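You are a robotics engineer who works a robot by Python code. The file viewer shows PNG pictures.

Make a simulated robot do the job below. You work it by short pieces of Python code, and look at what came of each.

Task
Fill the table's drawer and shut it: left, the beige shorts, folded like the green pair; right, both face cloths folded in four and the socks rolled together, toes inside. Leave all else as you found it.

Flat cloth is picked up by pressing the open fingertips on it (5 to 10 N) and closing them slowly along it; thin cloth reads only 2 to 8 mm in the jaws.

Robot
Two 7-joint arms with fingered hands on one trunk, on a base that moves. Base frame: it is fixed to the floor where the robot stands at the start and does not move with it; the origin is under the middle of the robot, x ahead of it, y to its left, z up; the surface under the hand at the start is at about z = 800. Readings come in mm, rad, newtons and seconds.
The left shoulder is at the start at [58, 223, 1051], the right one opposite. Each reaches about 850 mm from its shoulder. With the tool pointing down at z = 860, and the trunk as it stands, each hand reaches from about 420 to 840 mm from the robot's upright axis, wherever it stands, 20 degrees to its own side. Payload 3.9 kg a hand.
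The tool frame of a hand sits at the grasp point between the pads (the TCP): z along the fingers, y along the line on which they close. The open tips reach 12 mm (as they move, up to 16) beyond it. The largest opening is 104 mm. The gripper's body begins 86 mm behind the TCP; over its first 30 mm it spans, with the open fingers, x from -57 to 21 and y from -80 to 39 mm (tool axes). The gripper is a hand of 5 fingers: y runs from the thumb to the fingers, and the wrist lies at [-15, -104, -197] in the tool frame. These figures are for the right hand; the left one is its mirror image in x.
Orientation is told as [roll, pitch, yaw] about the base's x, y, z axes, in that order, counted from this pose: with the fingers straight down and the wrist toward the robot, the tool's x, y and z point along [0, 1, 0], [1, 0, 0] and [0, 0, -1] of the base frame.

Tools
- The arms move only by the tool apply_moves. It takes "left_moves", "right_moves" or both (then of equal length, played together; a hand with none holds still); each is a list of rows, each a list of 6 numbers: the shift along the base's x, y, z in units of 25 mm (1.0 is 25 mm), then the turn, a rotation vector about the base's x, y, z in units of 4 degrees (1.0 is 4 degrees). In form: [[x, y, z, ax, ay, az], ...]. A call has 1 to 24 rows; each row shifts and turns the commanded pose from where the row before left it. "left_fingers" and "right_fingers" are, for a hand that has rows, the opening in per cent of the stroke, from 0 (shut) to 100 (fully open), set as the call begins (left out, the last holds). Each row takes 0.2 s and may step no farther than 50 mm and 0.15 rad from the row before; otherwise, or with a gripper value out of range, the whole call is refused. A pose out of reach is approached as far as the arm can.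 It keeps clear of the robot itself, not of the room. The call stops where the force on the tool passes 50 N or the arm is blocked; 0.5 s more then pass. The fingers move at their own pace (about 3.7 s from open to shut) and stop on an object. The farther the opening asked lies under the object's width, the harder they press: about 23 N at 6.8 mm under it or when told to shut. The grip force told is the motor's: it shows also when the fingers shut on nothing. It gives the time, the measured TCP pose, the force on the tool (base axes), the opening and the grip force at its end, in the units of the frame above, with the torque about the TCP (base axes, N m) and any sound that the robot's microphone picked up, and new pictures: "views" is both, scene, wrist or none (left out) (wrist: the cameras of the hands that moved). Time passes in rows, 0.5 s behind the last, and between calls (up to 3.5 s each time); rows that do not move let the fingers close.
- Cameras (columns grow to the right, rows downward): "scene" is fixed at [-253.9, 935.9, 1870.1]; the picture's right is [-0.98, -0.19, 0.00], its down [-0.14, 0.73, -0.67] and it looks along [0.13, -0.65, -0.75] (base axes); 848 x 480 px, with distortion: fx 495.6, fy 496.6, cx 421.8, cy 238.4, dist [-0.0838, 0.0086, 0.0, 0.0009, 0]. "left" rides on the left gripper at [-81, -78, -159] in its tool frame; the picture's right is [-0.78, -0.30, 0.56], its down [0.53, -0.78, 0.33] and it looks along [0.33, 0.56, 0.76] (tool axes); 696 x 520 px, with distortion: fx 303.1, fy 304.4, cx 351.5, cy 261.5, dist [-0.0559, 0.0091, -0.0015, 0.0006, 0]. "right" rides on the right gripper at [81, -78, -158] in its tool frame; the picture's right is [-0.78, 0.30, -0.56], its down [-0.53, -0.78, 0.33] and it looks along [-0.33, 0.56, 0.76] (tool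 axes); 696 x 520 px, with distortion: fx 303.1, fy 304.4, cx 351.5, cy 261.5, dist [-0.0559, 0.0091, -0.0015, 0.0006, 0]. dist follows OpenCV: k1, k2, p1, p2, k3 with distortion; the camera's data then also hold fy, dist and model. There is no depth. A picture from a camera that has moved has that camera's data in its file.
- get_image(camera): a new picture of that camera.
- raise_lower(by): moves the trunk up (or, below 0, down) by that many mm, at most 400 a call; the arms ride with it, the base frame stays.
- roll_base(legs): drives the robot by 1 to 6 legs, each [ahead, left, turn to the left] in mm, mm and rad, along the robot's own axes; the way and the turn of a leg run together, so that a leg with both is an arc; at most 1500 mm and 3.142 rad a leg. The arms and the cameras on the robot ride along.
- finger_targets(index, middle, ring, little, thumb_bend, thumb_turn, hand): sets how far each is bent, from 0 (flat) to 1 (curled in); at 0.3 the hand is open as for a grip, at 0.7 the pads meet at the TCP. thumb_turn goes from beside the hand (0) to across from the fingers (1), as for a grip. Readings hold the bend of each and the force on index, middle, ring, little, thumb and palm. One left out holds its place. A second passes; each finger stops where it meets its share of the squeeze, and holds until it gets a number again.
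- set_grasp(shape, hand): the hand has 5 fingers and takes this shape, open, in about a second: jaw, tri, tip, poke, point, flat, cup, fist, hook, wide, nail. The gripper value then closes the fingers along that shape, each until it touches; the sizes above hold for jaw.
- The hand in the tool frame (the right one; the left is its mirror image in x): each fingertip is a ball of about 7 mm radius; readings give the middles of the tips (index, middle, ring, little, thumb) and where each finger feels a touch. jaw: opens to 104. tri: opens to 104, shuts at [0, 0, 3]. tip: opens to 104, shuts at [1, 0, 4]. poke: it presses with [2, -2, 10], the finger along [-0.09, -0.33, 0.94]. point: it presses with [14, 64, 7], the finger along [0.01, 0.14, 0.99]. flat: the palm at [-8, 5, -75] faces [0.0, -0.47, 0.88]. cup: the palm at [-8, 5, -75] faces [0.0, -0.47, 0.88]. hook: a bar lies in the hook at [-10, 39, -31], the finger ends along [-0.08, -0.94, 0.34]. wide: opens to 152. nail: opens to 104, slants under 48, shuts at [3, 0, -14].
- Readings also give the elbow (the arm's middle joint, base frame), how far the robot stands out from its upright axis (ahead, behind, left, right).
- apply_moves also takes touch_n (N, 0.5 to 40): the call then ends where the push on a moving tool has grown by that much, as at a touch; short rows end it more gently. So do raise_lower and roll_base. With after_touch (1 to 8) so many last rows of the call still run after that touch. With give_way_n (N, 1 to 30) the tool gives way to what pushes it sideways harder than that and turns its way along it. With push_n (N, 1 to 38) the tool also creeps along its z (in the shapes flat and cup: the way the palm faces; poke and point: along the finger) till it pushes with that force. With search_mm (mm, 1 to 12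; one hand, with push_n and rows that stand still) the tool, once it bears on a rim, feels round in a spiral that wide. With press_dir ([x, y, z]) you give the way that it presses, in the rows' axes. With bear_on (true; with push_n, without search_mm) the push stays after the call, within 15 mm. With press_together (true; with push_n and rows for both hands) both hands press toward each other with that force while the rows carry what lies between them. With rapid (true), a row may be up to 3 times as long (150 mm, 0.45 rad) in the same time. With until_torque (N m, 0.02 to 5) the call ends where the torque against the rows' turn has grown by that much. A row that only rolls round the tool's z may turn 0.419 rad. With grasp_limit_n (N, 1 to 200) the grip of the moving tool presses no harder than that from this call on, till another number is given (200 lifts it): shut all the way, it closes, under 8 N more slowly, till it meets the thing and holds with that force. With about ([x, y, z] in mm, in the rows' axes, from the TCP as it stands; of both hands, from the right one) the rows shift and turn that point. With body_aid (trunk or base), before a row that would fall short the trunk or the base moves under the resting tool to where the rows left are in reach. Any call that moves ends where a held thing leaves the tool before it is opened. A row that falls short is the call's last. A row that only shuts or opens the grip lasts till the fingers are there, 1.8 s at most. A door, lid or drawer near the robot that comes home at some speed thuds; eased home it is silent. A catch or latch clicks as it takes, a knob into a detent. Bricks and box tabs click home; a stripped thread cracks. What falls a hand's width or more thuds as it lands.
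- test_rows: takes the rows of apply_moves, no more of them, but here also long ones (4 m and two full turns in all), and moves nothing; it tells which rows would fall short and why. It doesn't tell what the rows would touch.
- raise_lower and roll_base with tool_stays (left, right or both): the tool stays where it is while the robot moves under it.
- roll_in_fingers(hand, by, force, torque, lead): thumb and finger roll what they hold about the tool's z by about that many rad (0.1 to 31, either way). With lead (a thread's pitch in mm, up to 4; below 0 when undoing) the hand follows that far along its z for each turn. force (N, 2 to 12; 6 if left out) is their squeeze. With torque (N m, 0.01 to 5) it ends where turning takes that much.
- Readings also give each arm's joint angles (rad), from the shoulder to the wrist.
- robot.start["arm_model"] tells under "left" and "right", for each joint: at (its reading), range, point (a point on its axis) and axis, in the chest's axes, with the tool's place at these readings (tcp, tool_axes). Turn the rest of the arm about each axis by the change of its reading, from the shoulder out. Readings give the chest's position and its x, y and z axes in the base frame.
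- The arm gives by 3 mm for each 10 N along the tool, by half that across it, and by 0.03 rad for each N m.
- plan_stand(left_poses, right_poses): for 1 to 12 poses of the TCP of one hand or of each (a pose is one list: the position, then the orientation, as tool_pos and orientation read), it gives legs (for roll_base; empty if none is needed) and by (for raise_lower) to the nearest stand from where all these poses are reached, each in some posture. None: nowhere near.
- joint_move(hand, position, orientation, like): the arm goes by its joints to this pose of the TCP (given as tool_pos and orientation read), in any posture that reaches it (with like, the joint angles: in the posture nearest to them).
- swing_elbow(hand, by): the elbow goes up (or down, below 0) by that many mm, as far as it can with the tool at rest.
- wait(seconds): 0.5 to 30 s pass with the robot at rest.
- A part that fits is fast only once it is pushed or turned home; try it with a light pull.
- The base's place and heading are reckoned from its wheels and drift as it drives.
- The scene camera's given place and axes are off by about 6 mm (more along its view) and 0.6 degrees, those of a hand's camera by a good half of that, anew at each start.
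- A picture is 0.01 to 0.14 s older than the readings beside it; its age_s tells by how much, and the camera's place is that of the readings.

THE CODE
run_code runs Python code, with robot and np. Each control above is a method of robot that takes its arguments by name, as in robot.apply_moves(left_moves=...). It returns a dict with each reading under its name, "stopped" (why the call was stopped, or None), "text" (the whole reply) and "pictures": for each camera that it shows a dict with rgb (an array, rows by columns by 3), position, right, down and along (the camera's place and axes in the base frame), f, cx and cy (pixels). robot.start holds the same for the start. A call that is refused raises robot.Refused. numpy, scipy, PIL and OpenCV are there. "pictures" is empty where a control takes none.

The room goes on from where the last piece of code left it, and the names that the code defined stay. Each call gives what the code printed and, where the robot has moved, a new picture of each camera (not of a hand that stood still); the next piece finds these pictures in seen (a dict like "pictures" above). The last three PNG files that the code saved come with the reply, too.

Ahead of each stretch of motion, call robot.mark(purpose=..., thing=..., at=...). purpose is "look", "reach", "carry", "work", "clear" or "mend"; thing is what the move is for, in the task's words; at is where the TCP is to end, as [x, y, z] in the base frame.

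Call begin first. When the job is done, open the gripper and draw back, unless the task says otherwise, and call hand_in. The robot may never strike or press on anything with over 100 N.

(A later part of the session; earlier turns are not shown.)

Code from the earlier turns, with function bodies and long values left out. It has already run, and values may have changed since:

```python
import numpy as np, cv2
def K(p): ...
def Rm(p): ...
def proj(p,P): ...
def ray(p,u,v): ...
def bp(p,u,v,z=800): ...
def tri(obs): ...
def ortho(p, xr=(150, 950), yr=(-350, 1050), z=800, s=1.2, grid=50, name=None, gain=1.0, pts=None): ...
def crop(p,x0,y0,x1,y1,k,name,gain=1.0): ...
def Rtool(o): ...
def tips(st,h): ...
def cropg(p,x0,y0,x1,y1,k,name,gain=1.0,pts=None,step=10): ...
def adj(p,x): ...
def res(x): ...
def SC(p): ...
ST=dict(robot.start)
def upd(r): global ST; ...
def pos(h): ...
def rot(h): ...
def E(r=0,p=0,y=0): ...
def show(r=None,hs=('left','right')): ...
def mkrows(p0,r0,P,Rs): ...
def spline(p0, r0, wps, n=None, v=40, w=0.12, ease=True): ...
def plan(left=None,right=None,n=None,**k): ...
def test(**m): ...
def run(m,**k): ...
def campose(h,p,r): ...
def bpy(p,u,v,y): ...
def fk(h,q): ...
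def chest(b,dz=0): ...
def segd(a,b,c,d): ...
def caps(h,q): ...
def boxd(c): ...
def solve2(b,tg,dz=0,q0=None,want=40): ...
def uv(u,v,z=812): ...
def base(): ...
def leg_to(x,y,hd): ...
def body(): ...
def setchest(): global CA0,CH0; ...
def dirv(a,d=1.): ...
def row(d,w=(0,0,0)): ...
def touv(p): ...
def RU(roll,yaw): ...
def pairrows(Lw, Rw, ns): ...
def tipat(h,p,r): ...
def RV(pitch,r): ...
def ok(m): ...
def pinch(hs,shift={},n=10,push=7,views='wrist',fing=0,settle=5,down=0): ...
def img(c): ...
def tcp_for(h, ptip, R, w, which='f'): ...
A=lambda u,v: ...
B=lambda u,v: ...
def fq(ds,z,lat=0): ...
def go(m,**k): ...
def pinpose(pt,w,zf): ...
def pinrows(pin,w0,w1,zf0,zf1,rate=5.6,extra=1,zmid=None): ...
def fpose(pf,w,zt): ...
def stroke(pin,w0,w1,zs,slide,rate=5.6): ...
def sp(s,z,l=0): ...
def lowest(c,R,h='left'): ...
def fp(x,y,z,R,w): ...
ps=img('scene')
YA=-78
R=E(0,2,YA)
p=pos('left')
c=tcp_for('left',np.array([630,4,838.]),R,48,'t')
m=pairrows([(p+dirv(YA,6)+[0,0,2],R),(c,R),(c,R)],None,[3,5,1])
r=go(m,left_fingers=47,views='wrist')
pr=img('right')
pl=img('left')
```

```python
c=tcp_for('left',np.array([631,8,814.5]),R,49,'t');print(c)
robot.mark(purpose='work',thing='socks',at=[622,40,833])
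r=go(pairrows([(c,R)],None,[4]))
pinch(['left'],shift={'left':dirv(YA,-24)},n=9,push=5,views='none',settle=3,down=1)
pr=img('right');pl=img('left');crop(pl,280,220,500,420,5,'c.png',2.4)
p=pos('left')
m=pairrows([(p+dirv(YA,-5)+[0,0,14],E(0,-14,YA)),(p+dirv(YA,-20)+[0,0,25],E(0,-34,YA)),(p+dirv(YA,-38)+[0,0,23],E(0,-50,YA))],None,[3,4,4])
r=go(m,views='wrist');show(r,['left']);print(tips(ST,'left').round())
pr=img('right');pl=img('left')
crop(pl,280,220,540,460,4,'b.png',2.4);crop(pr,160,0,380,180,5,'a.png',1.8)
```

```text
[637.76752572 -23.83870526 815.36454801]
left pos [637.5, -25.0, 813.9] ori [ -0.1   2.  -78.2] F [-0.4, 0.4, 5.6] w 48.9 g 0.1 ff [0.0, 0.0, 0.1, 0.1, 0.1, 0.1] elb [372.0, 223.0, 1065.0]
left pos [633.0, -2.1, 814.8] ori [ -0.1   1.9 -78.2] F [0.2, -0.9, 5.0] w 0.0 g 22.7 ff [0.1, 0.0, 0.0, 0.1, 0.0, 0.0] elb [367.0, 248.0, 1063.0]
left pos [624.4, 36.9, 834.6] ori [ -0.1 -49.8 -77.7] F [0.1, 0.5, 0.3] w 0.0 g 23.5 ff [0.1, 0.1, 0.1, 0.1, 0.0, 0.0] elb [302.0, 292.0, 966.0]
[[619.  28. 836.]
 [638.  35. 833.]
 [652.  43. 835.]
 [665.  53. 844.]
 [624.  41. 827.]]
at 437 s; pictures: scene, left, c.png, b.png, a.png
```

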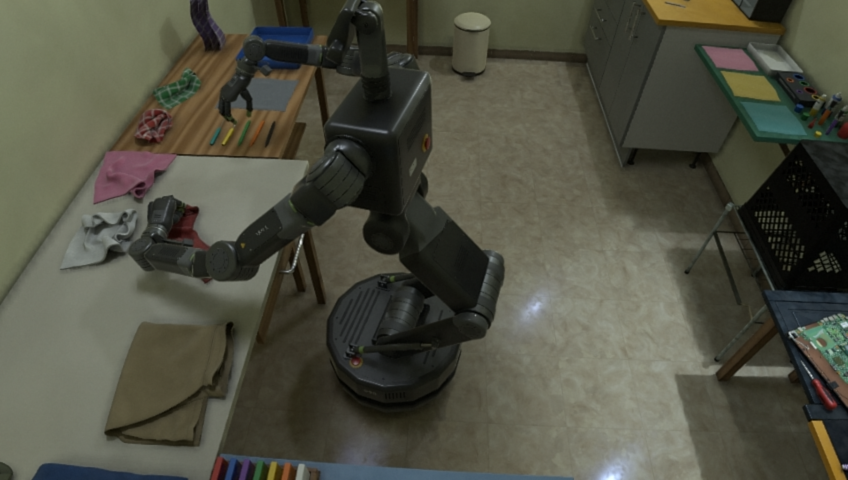

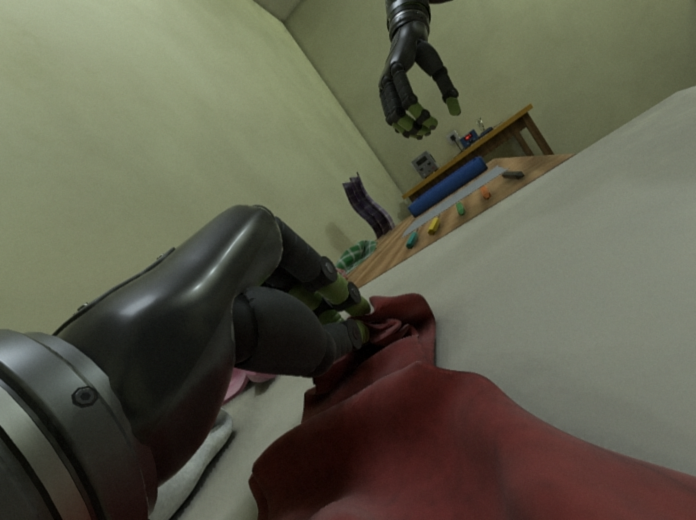

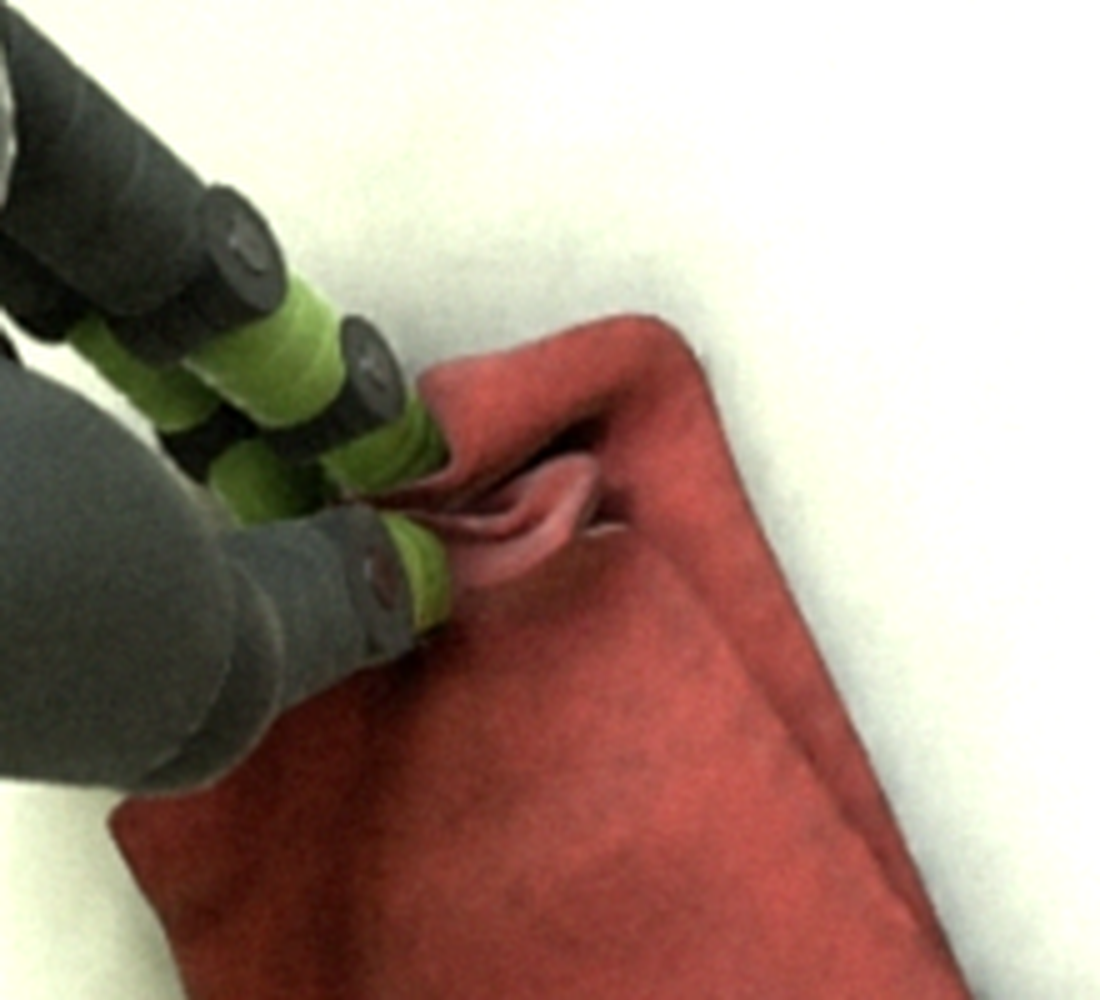

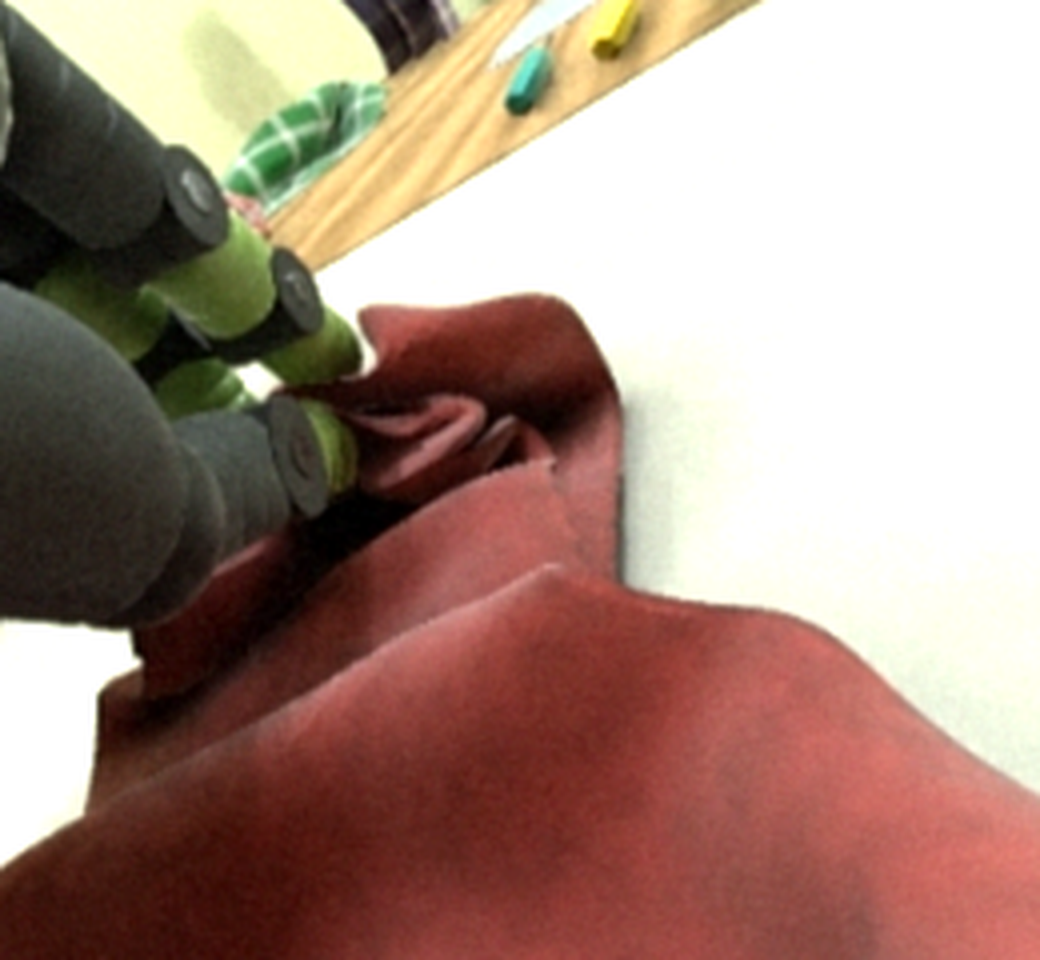

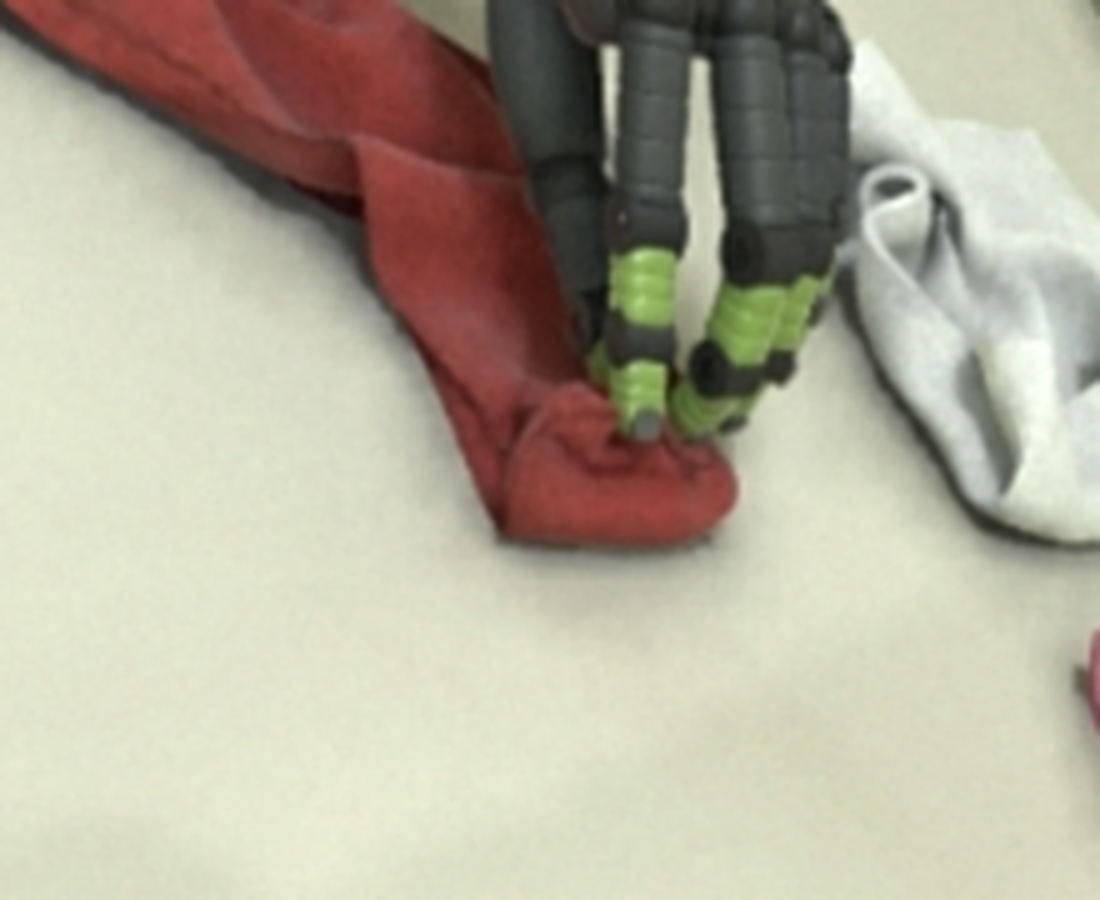

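```python
print(bp(pr,160+505/5,540/5,804).round(),bp(pr,160+700/5,540/5,804).round())
p=pos('left')
r=go(pairrows([(p+dirv(YA,-14)+[0,0,3],None),(p+dirv(YA,-26)+[0,0,-2],None)],None,[2,3]));show(r,['left'])
pr=img('right');crop(pr,160,0,380,180,5,'c.png',1.8);print(bp(pr,160+505/5,540/5,804).round())
f0=pos('left')+Rtool(ST['left_orientation'])@np.array([0,7,3.5]);print(f0)
Wp=[]
for ds,z,pit,w in [(0,837,-34,14),(-1,836,-18,30),(-6,826,2,44),(-8,820,10,46),(-7,830,12,46),(4,858,12,46)]:
    R=E(0,pit,YA);q=f0+dirv(YA,ds);q[2]=z;Wp.append((tcp_for('left',q,R,w),R))
    print((Wp[-1][0]+Rtool(R.as_euler('xyz'))@np.array([0,-w/2-8,3])).round())
r=go(pairrows(Wp,None,[3,3,3,2,2,3]),left_fingers=45,views='wrist');show(r,['left'])
pr=img('right');pl=img('left')
crop(pl,260,180,560,480,3.5,'b.png',2.4);crop(pr,160,0,380,180,5,'a.png',1.8)
```

```text
[595.   4. 804.] [656.  20. 804.]
left pos [619.1, 61.9, 833.1] ori [ -0.1 -49.8 -77.6] F [0.4, 0.5, 0.2] w 0.0 g 22.7 ff [0.0, 0.0, 0.0, 0.1, 0.0, 0.1] elb [296.0, 305.0, 966.0]
[595.   4. 804.]
[620.64018246  54.87482659 836.18622368]
[616.  79. 821.]
[612.  98. 823.]
[607. 118. 829.]
[607. 121. 831.]
[607. 120. 843.]
[609. 109. 871.]
left pos [615.2, 78.7, 867.8] ori [ -0.2  12.  -78. ] F [0.0, 0.5, 0.1] w 47.0 g 0.0 ff [0.0, 0.1, 0.0, 0.0, 0.1, 0.0] elb [359.0, 303.0, 1096.0]
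at 442 s; pictures: scene, left, c.png, b.png, a.png
```

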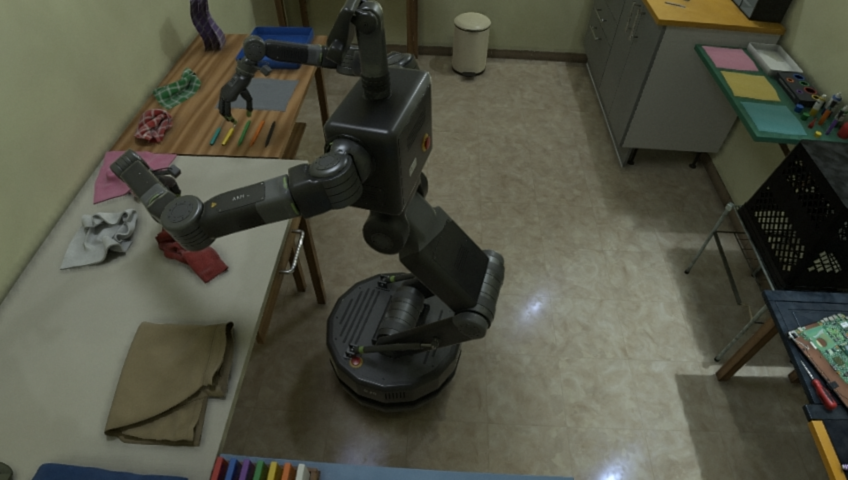

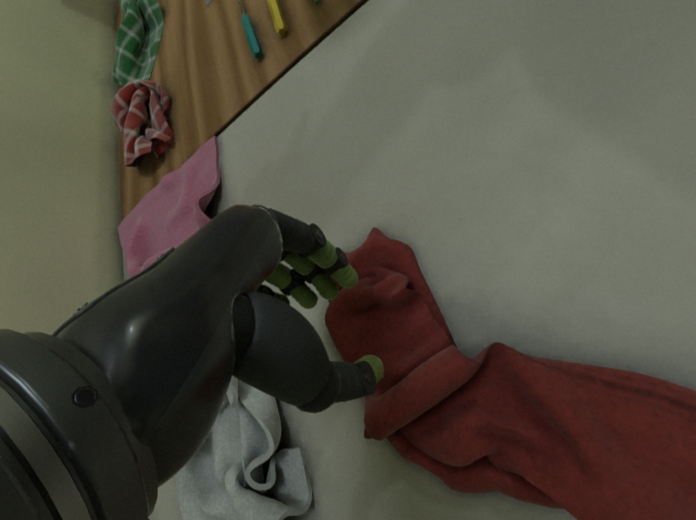

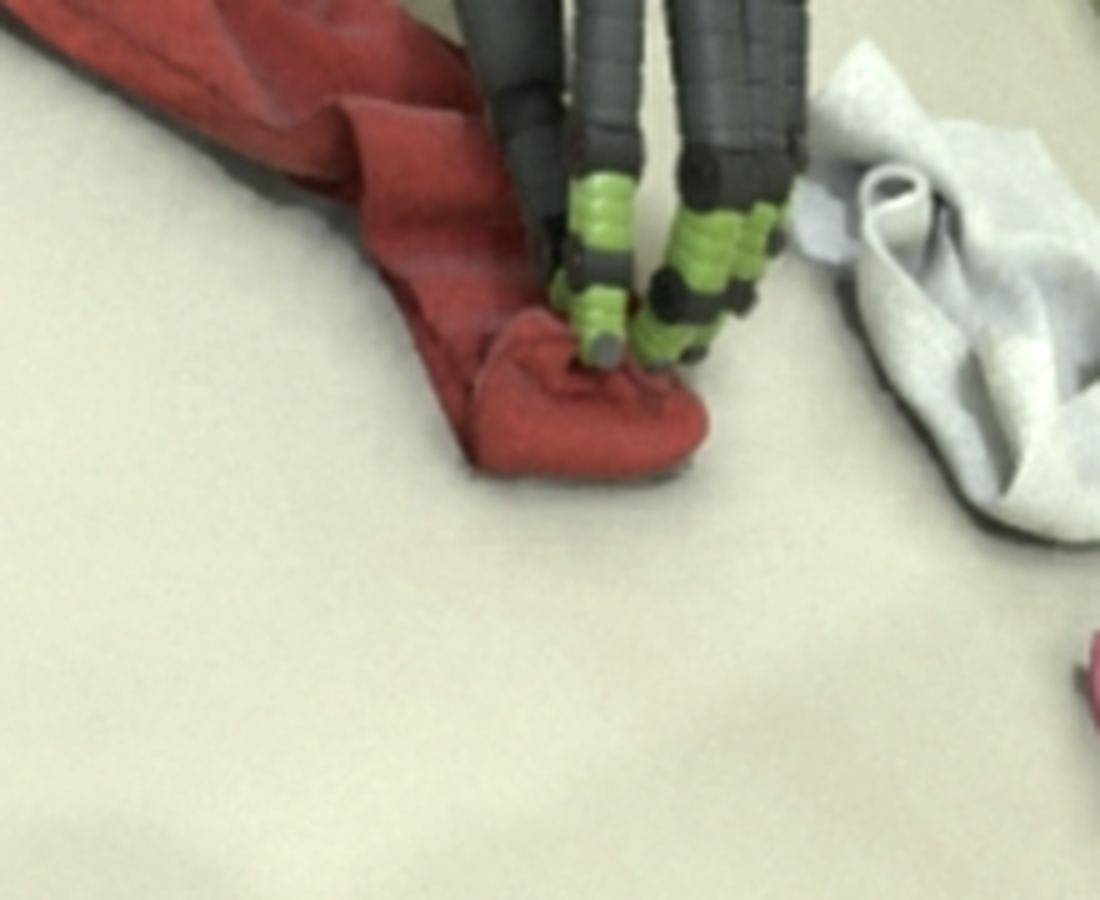

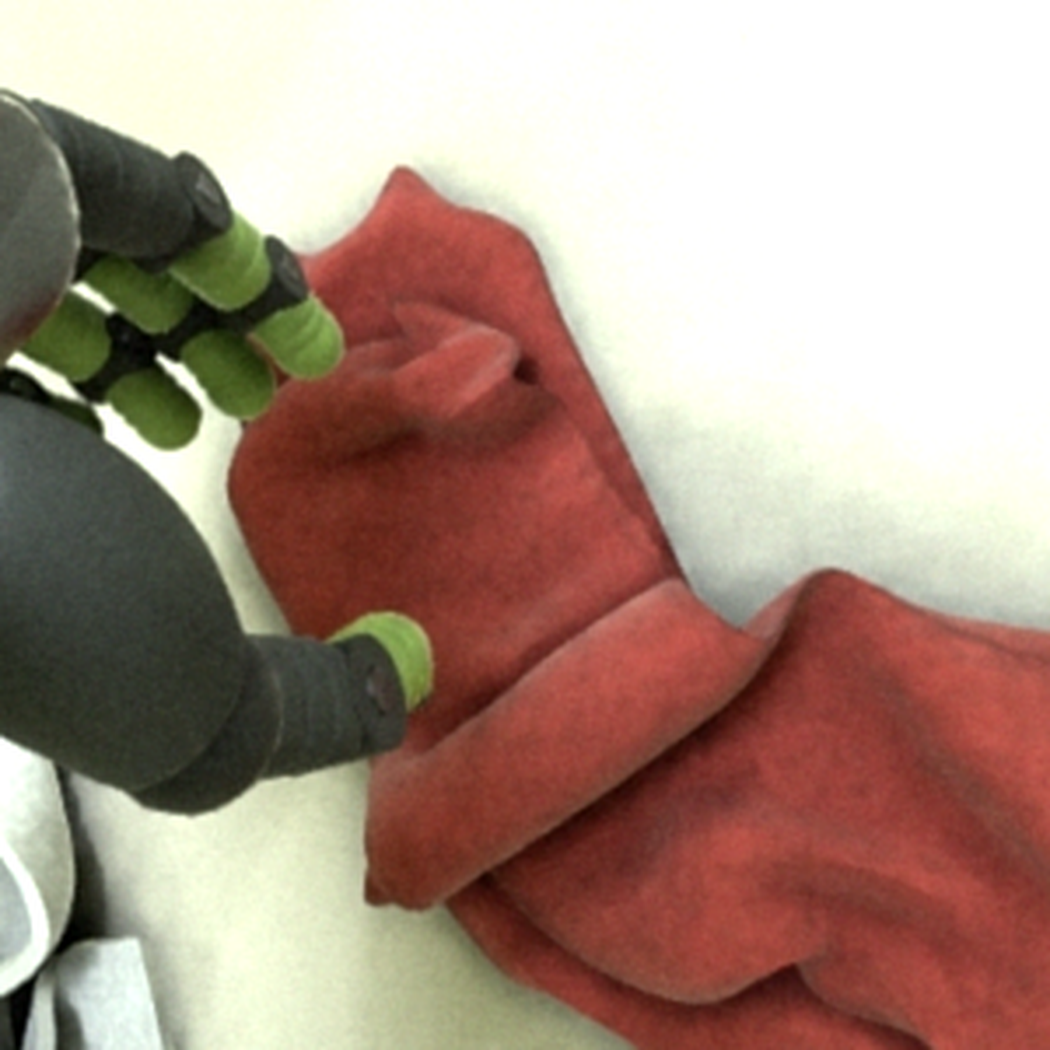

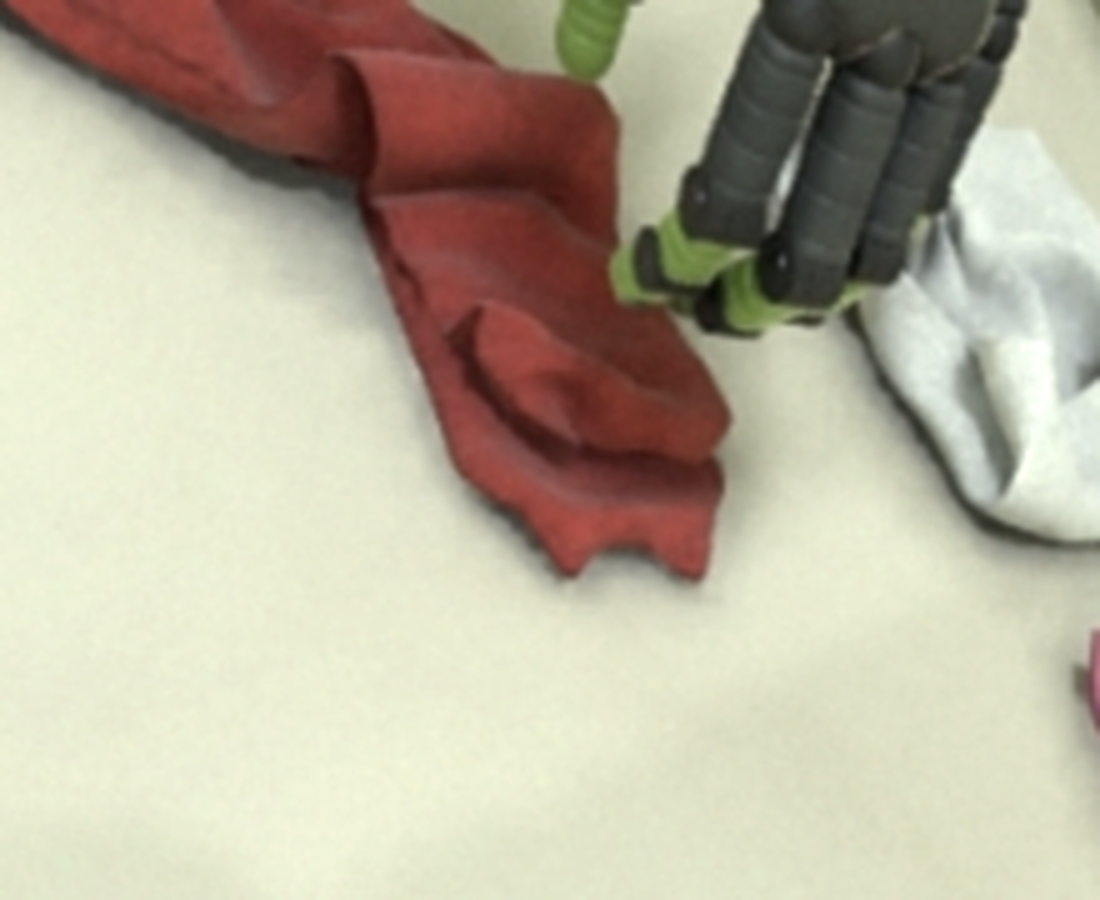

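```python
ortho(pl,(480,720),(-60,260),z=808,s=3.3,gain=2,name='b.png',pts=tips(ST,'left'))
print(bp(pr,160+570/5,575/5,806).round(),bp(pr,160+700/5,578/5,806).round(),bp(pr,160+625/5,548/5,806).round())
```

```text
[610.  -6. 806.] [651.   3. 806.] [629.   8. 806.]
at 442 s; pictures: b.png
```

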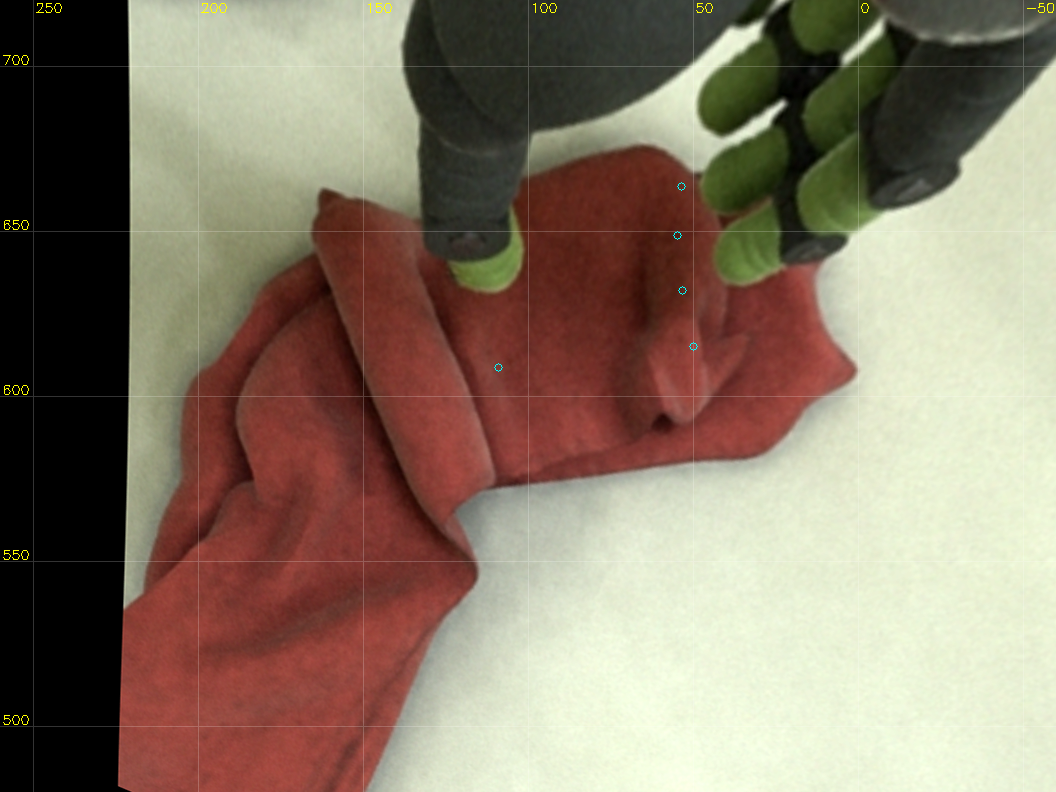

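```python
R=E(0,2,YA);c=tcp_for('left',np.array([620,57,815.]),R,52,'t');print(c)
robot.mark(purpose='work',thing='socks',at=[610,108,836])
r=go(pairrows([(c+[0,0,32],E(0,5,YA)),(c,R)],None,[4,4]),left_fingers=51)
pinch(['left'],shift={'left':dirv(YA,-25)},n=9,push=5,views='none',settle=3,down=1)
pl=img('left');crop(pl,280,220,500,420,5,'c.png',2.4)
p=pos('left');p0=p+dirv(YA,48)
m=pairrows([(p+dirv(YA,18)+[0,0,12],E(0,2,YA)),(p0+[0,0,16],E(0,0,YA)),(p0+dirv(YA,-14)+[0,0,50],E(0,-8,YA)),(p0+dirv(YA,-48)+[0,0,76],E(0,-22,YA))],None,[3,3,4,4])
r=go(m,views='wrist');show(r,['left']);print(tips(ST,'left').round())
pr=img('right');pl=img('left')
crop(pl,280,220,600,520,3.3,'b.png',2.4);crop(pr,160,0,400,180,4.5,'a.png',1.8)
```

```text
[627.07920327  23.69496713 815.81219877]
left pos [627.2, 23.2, 813.2] ori [ -0.1   2.1 -78. ] F [-0.4, 0.7, 5.8] w 52.6 g 0.1 ff [1.6, 0.0, 0.1, 0.0, 0.0, 0.0] elb [359.0, 270.0, 1056.0]
left pos [622.2, 46.7, 814.1] ori [  0.   2. -78.] F [0.3, -0.6, 5.5] w 0.0 g 23.0 ff [0.1, 0.1, 0.0, 0.1, 0.0, 0.0] elb [352.0, 291.0, 1055.0]
left pos [621.9, 48.6, 888.1] ori [ -0.2 -22.  -77.9] F [0.4, 0.6, 0.4] w 0.0 g 22.9 ff [0.1, 0.0, 0.1, 0.0, 0.0, 0.1] elb [321.0, 339.0, 1037.0]
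[[616.  44. 885.]
 [635.  44. 885.]
 [649.  54. 887.]
 [662.  60. 900.]
 [621.  59. 881.]]
at 454 s; pictures: scene, left, c.png, b.png, a.png
```

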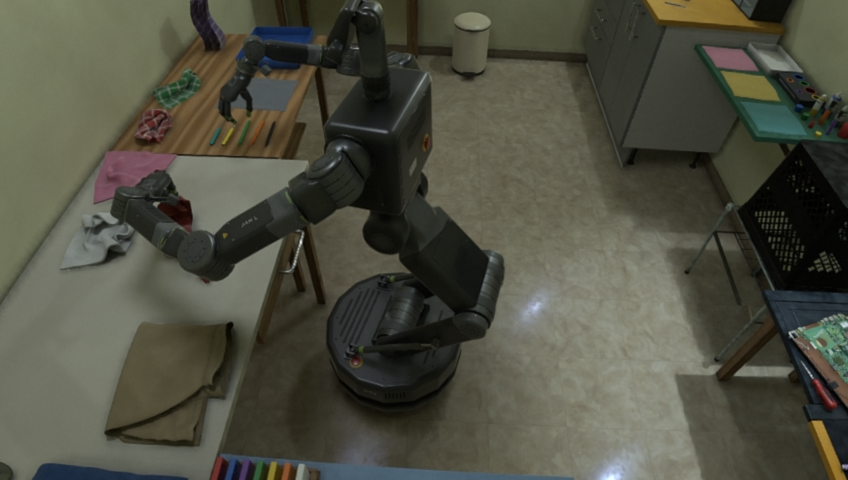

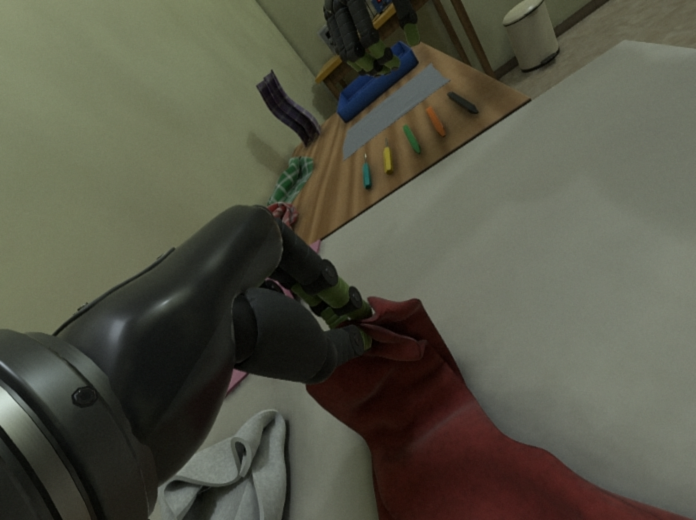

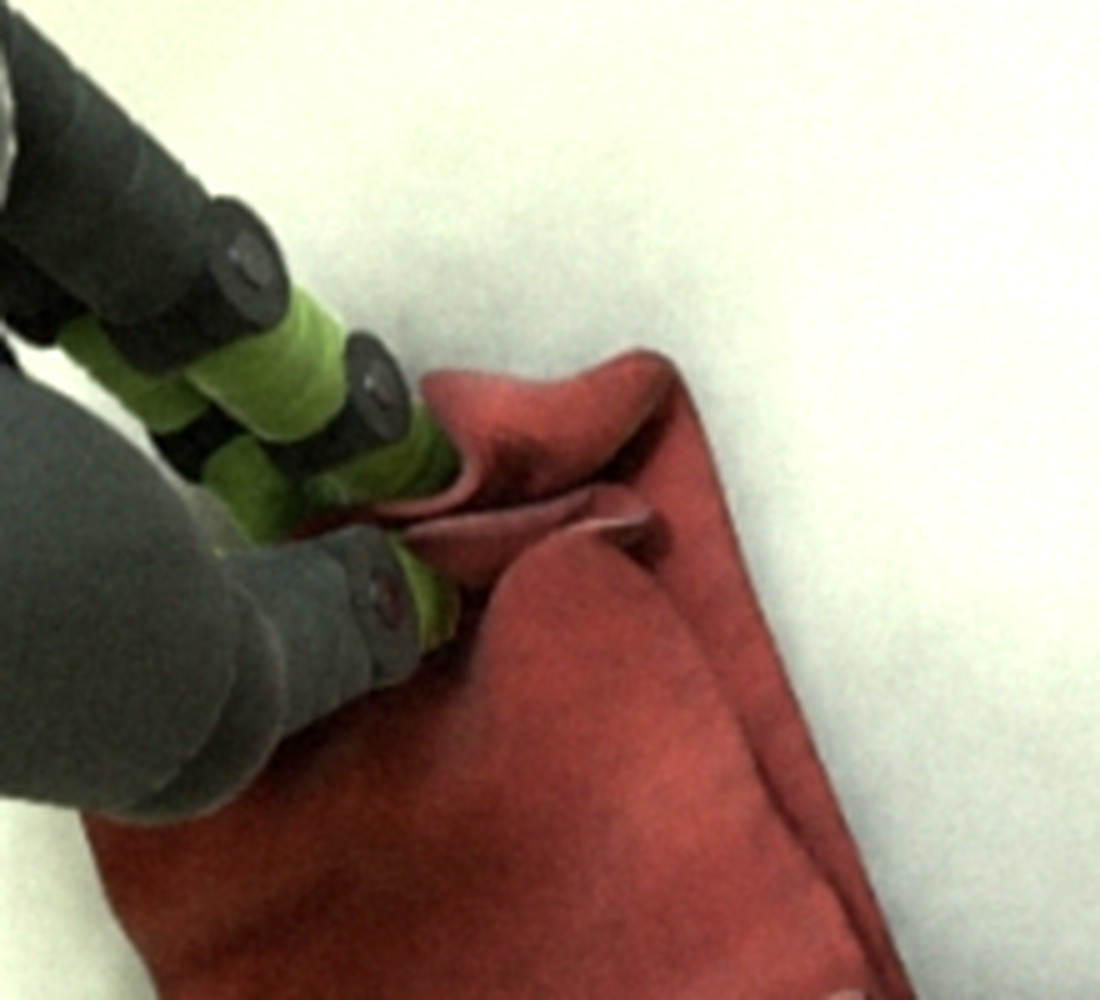

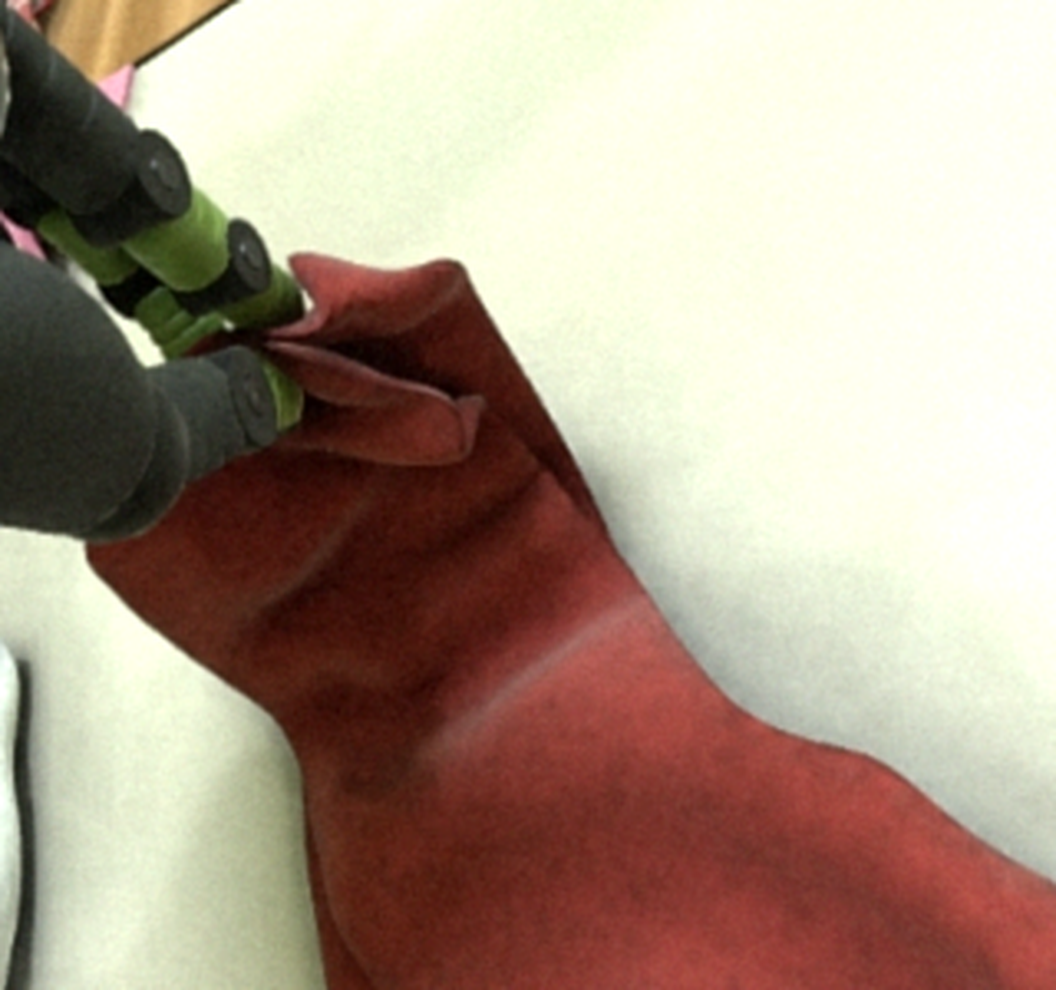

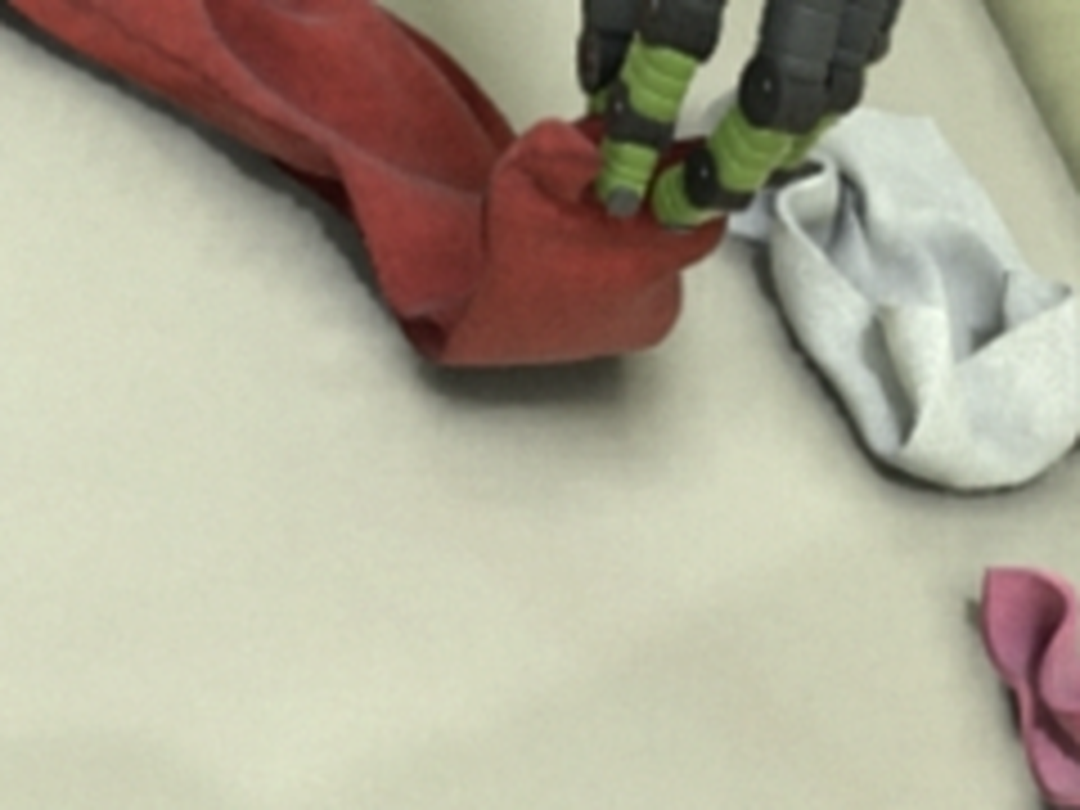

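```python
m=pairrows([(p0+dirv(YA,-82)+[0,0,70],E(0,-36,YA)),(p0+dirv(YA,-102)+[0,0,48],E(0,-46,YA)),(p0+dirv(YA,-106)+[0,0,25],E(0,-49,YA))],None,[4,3,4])
r=go(m,views='wrist');show(r,['left']);print(tips(ST,'left').round())
pr=img('right');pl=img('left')
crop(pl,280,220,600,520,3.3,'b.png',2.4);crop(pr,160,0,400,180,4.5,'a.png',1.8)
```

```text
left pos [610.1, 102.6, 838.0] ori [  0.6 -49.  -78.4] F [0.2, 0.5, 0.7] w 0.0 g 23.5 ff [0.0, 0.0, 0.0, 0.0, 0.0, 0.0] elb [284.0, 326.0, 968.0]
[[604.  96. 837.]
 [624.  98. 839.]
 [637. 108. 837.]
 [649. 120. 848.]
 [610. 108. 827.]]
at 457 s; pictures: scene, left, b.png, a.png
```

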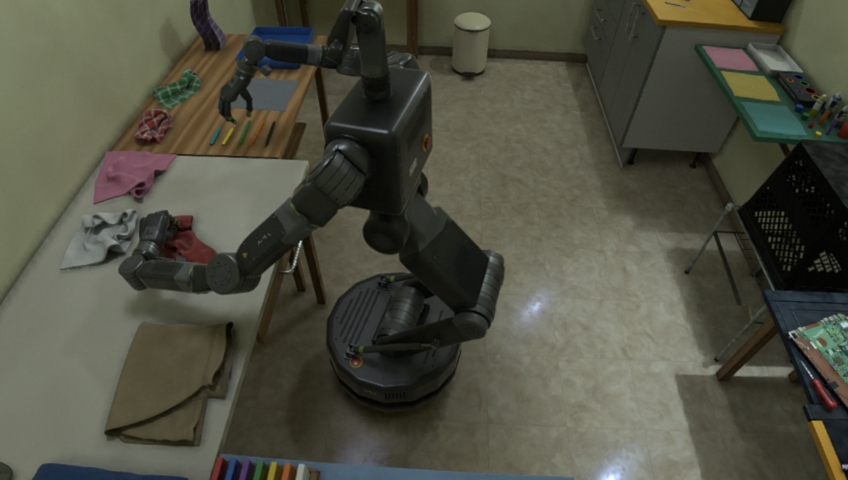

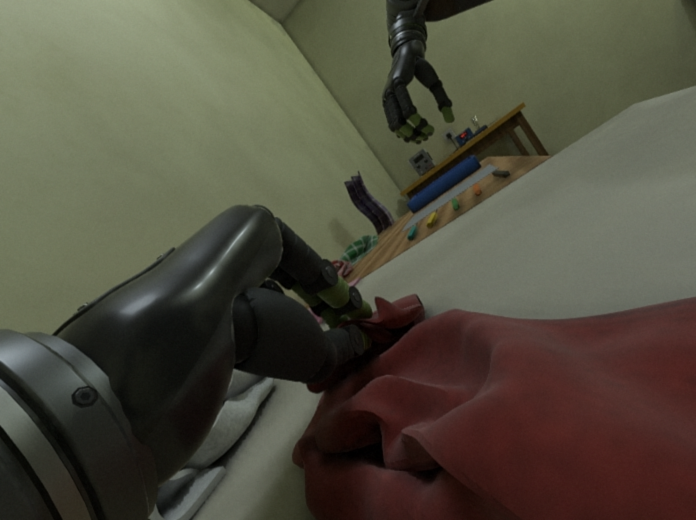

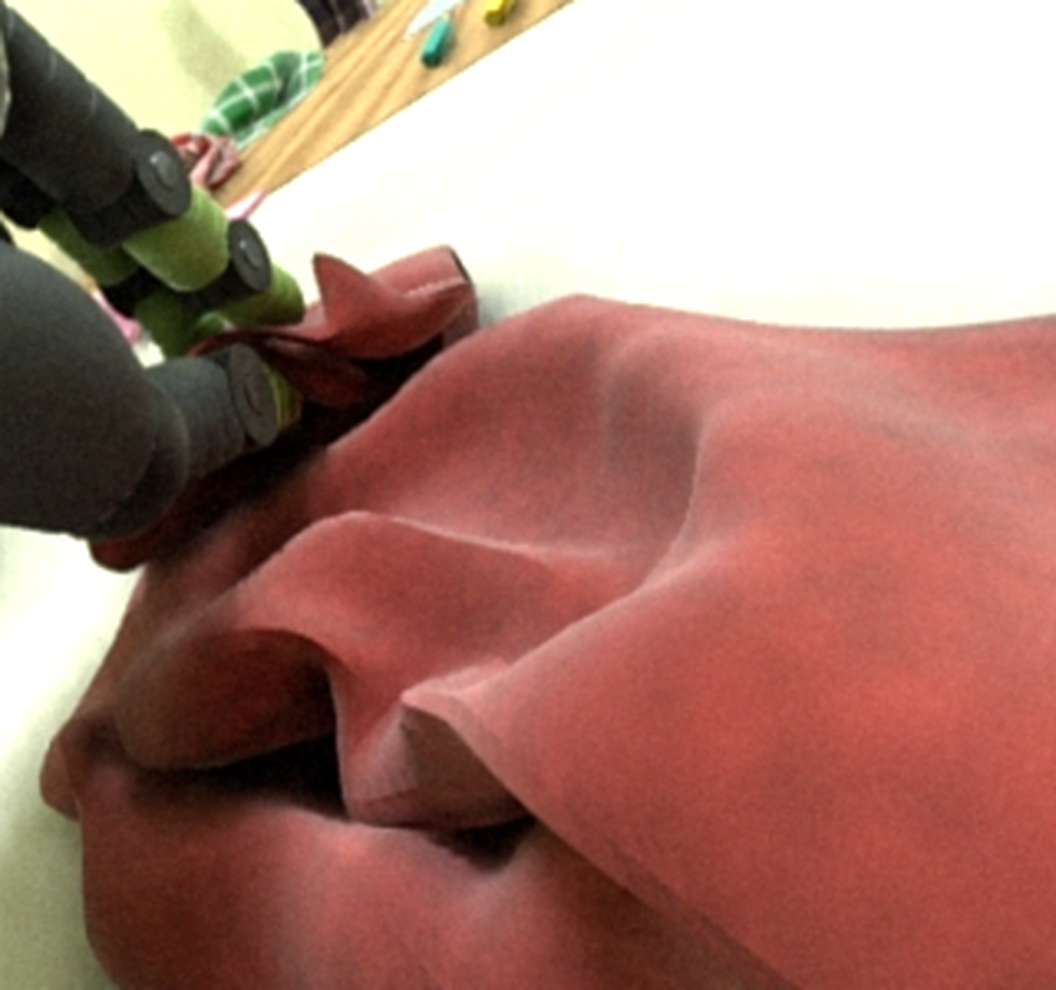

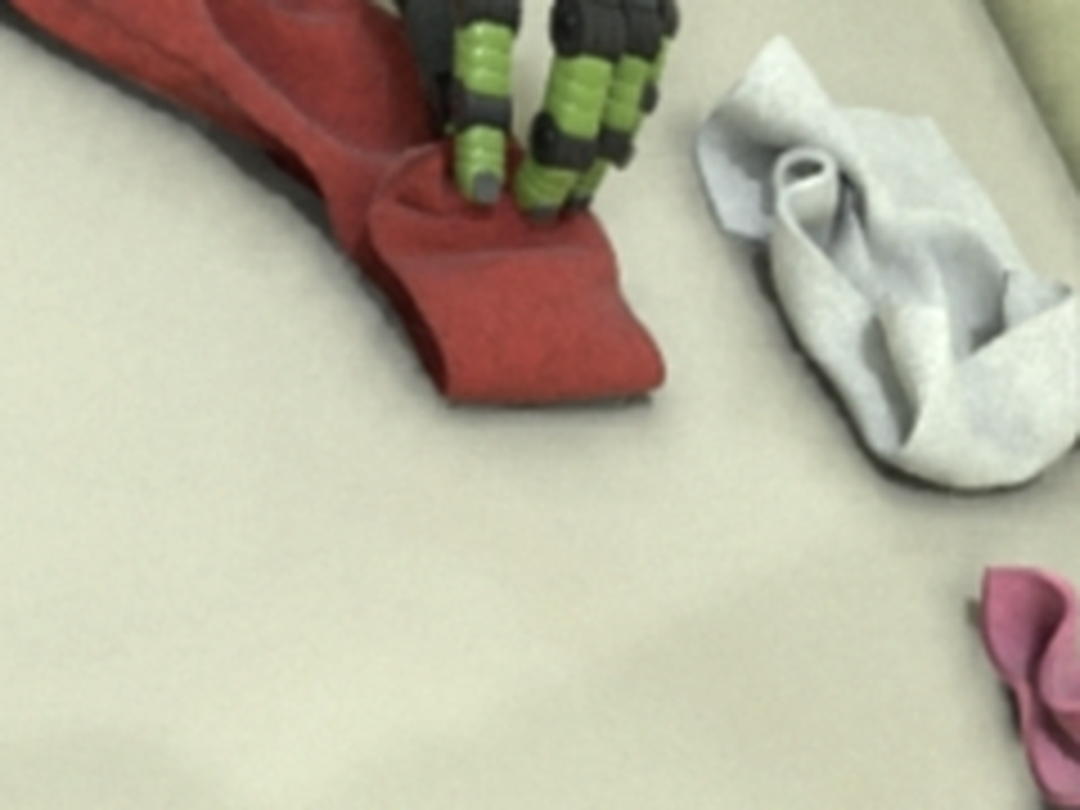

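```python
print(bp(pr,160+450/4.5,402/4.5,805).round(),bp(pr,160+650/4.5,398/4.5,805).round())
p=pos('left')
r=go(pairrows([(p+dirv(YA,22)+[0,0,-1],E(0,-44,YA))],None,[4]))
f0=pos('left')+Rtool(ST['left_orientation'])@np.array([0,7,3.5]);print(f0)
Wp=[]
for ds,z,pit,w in [(-1,839,-26,14),(-3,836,-4,30),(-2,838,10,44),(12,862,14,50),(50,864,14,52)]:
    R=E(0,pit,YA);q=f0+dirv(YA,ds);q[2]=z;Wp.append((tcp_for('left',q,R,w),R))
    print((Wp[-1][0]+Rtool(R.as_euler('xyz'))@np.array([0,-w/2-8,3])).round())
r=go(pairrows(Wp,None,[3,3,2,3,3]),left_fingers=50,views='wrist');show(r,['left'])
pr=img('right');pl=img('left')
ortho(pl,(480,720),(-40,260),z=815,s=3.3,gain=2,name='b.png',pts=tips(ST,'left'));crop(pr,160,0,400,180,4.5,'a.png',1.8)
```

```text
[599.  35. 805.] [673.  60. 805.]
[615.55596343  74.09258967 840.23039313]
[610. 101. 827.]
[606. 121. 833.]
[603. 133. 849.]
[605. 124. 878.]
[612.  89. 881.]
left pos [619.9, 54.6, 875.7] ori [ -0.2  13.8 -77.8] F [0.5, 0.5, 0.5] w 51.8 g 0.2 ff [0.0, 0.0, 0.1, 0.0, 0.0, 0.0] elb [368.0, 278.0, 1099.0]
at 461 s; pictures: scene, left, b.png, a.png
```

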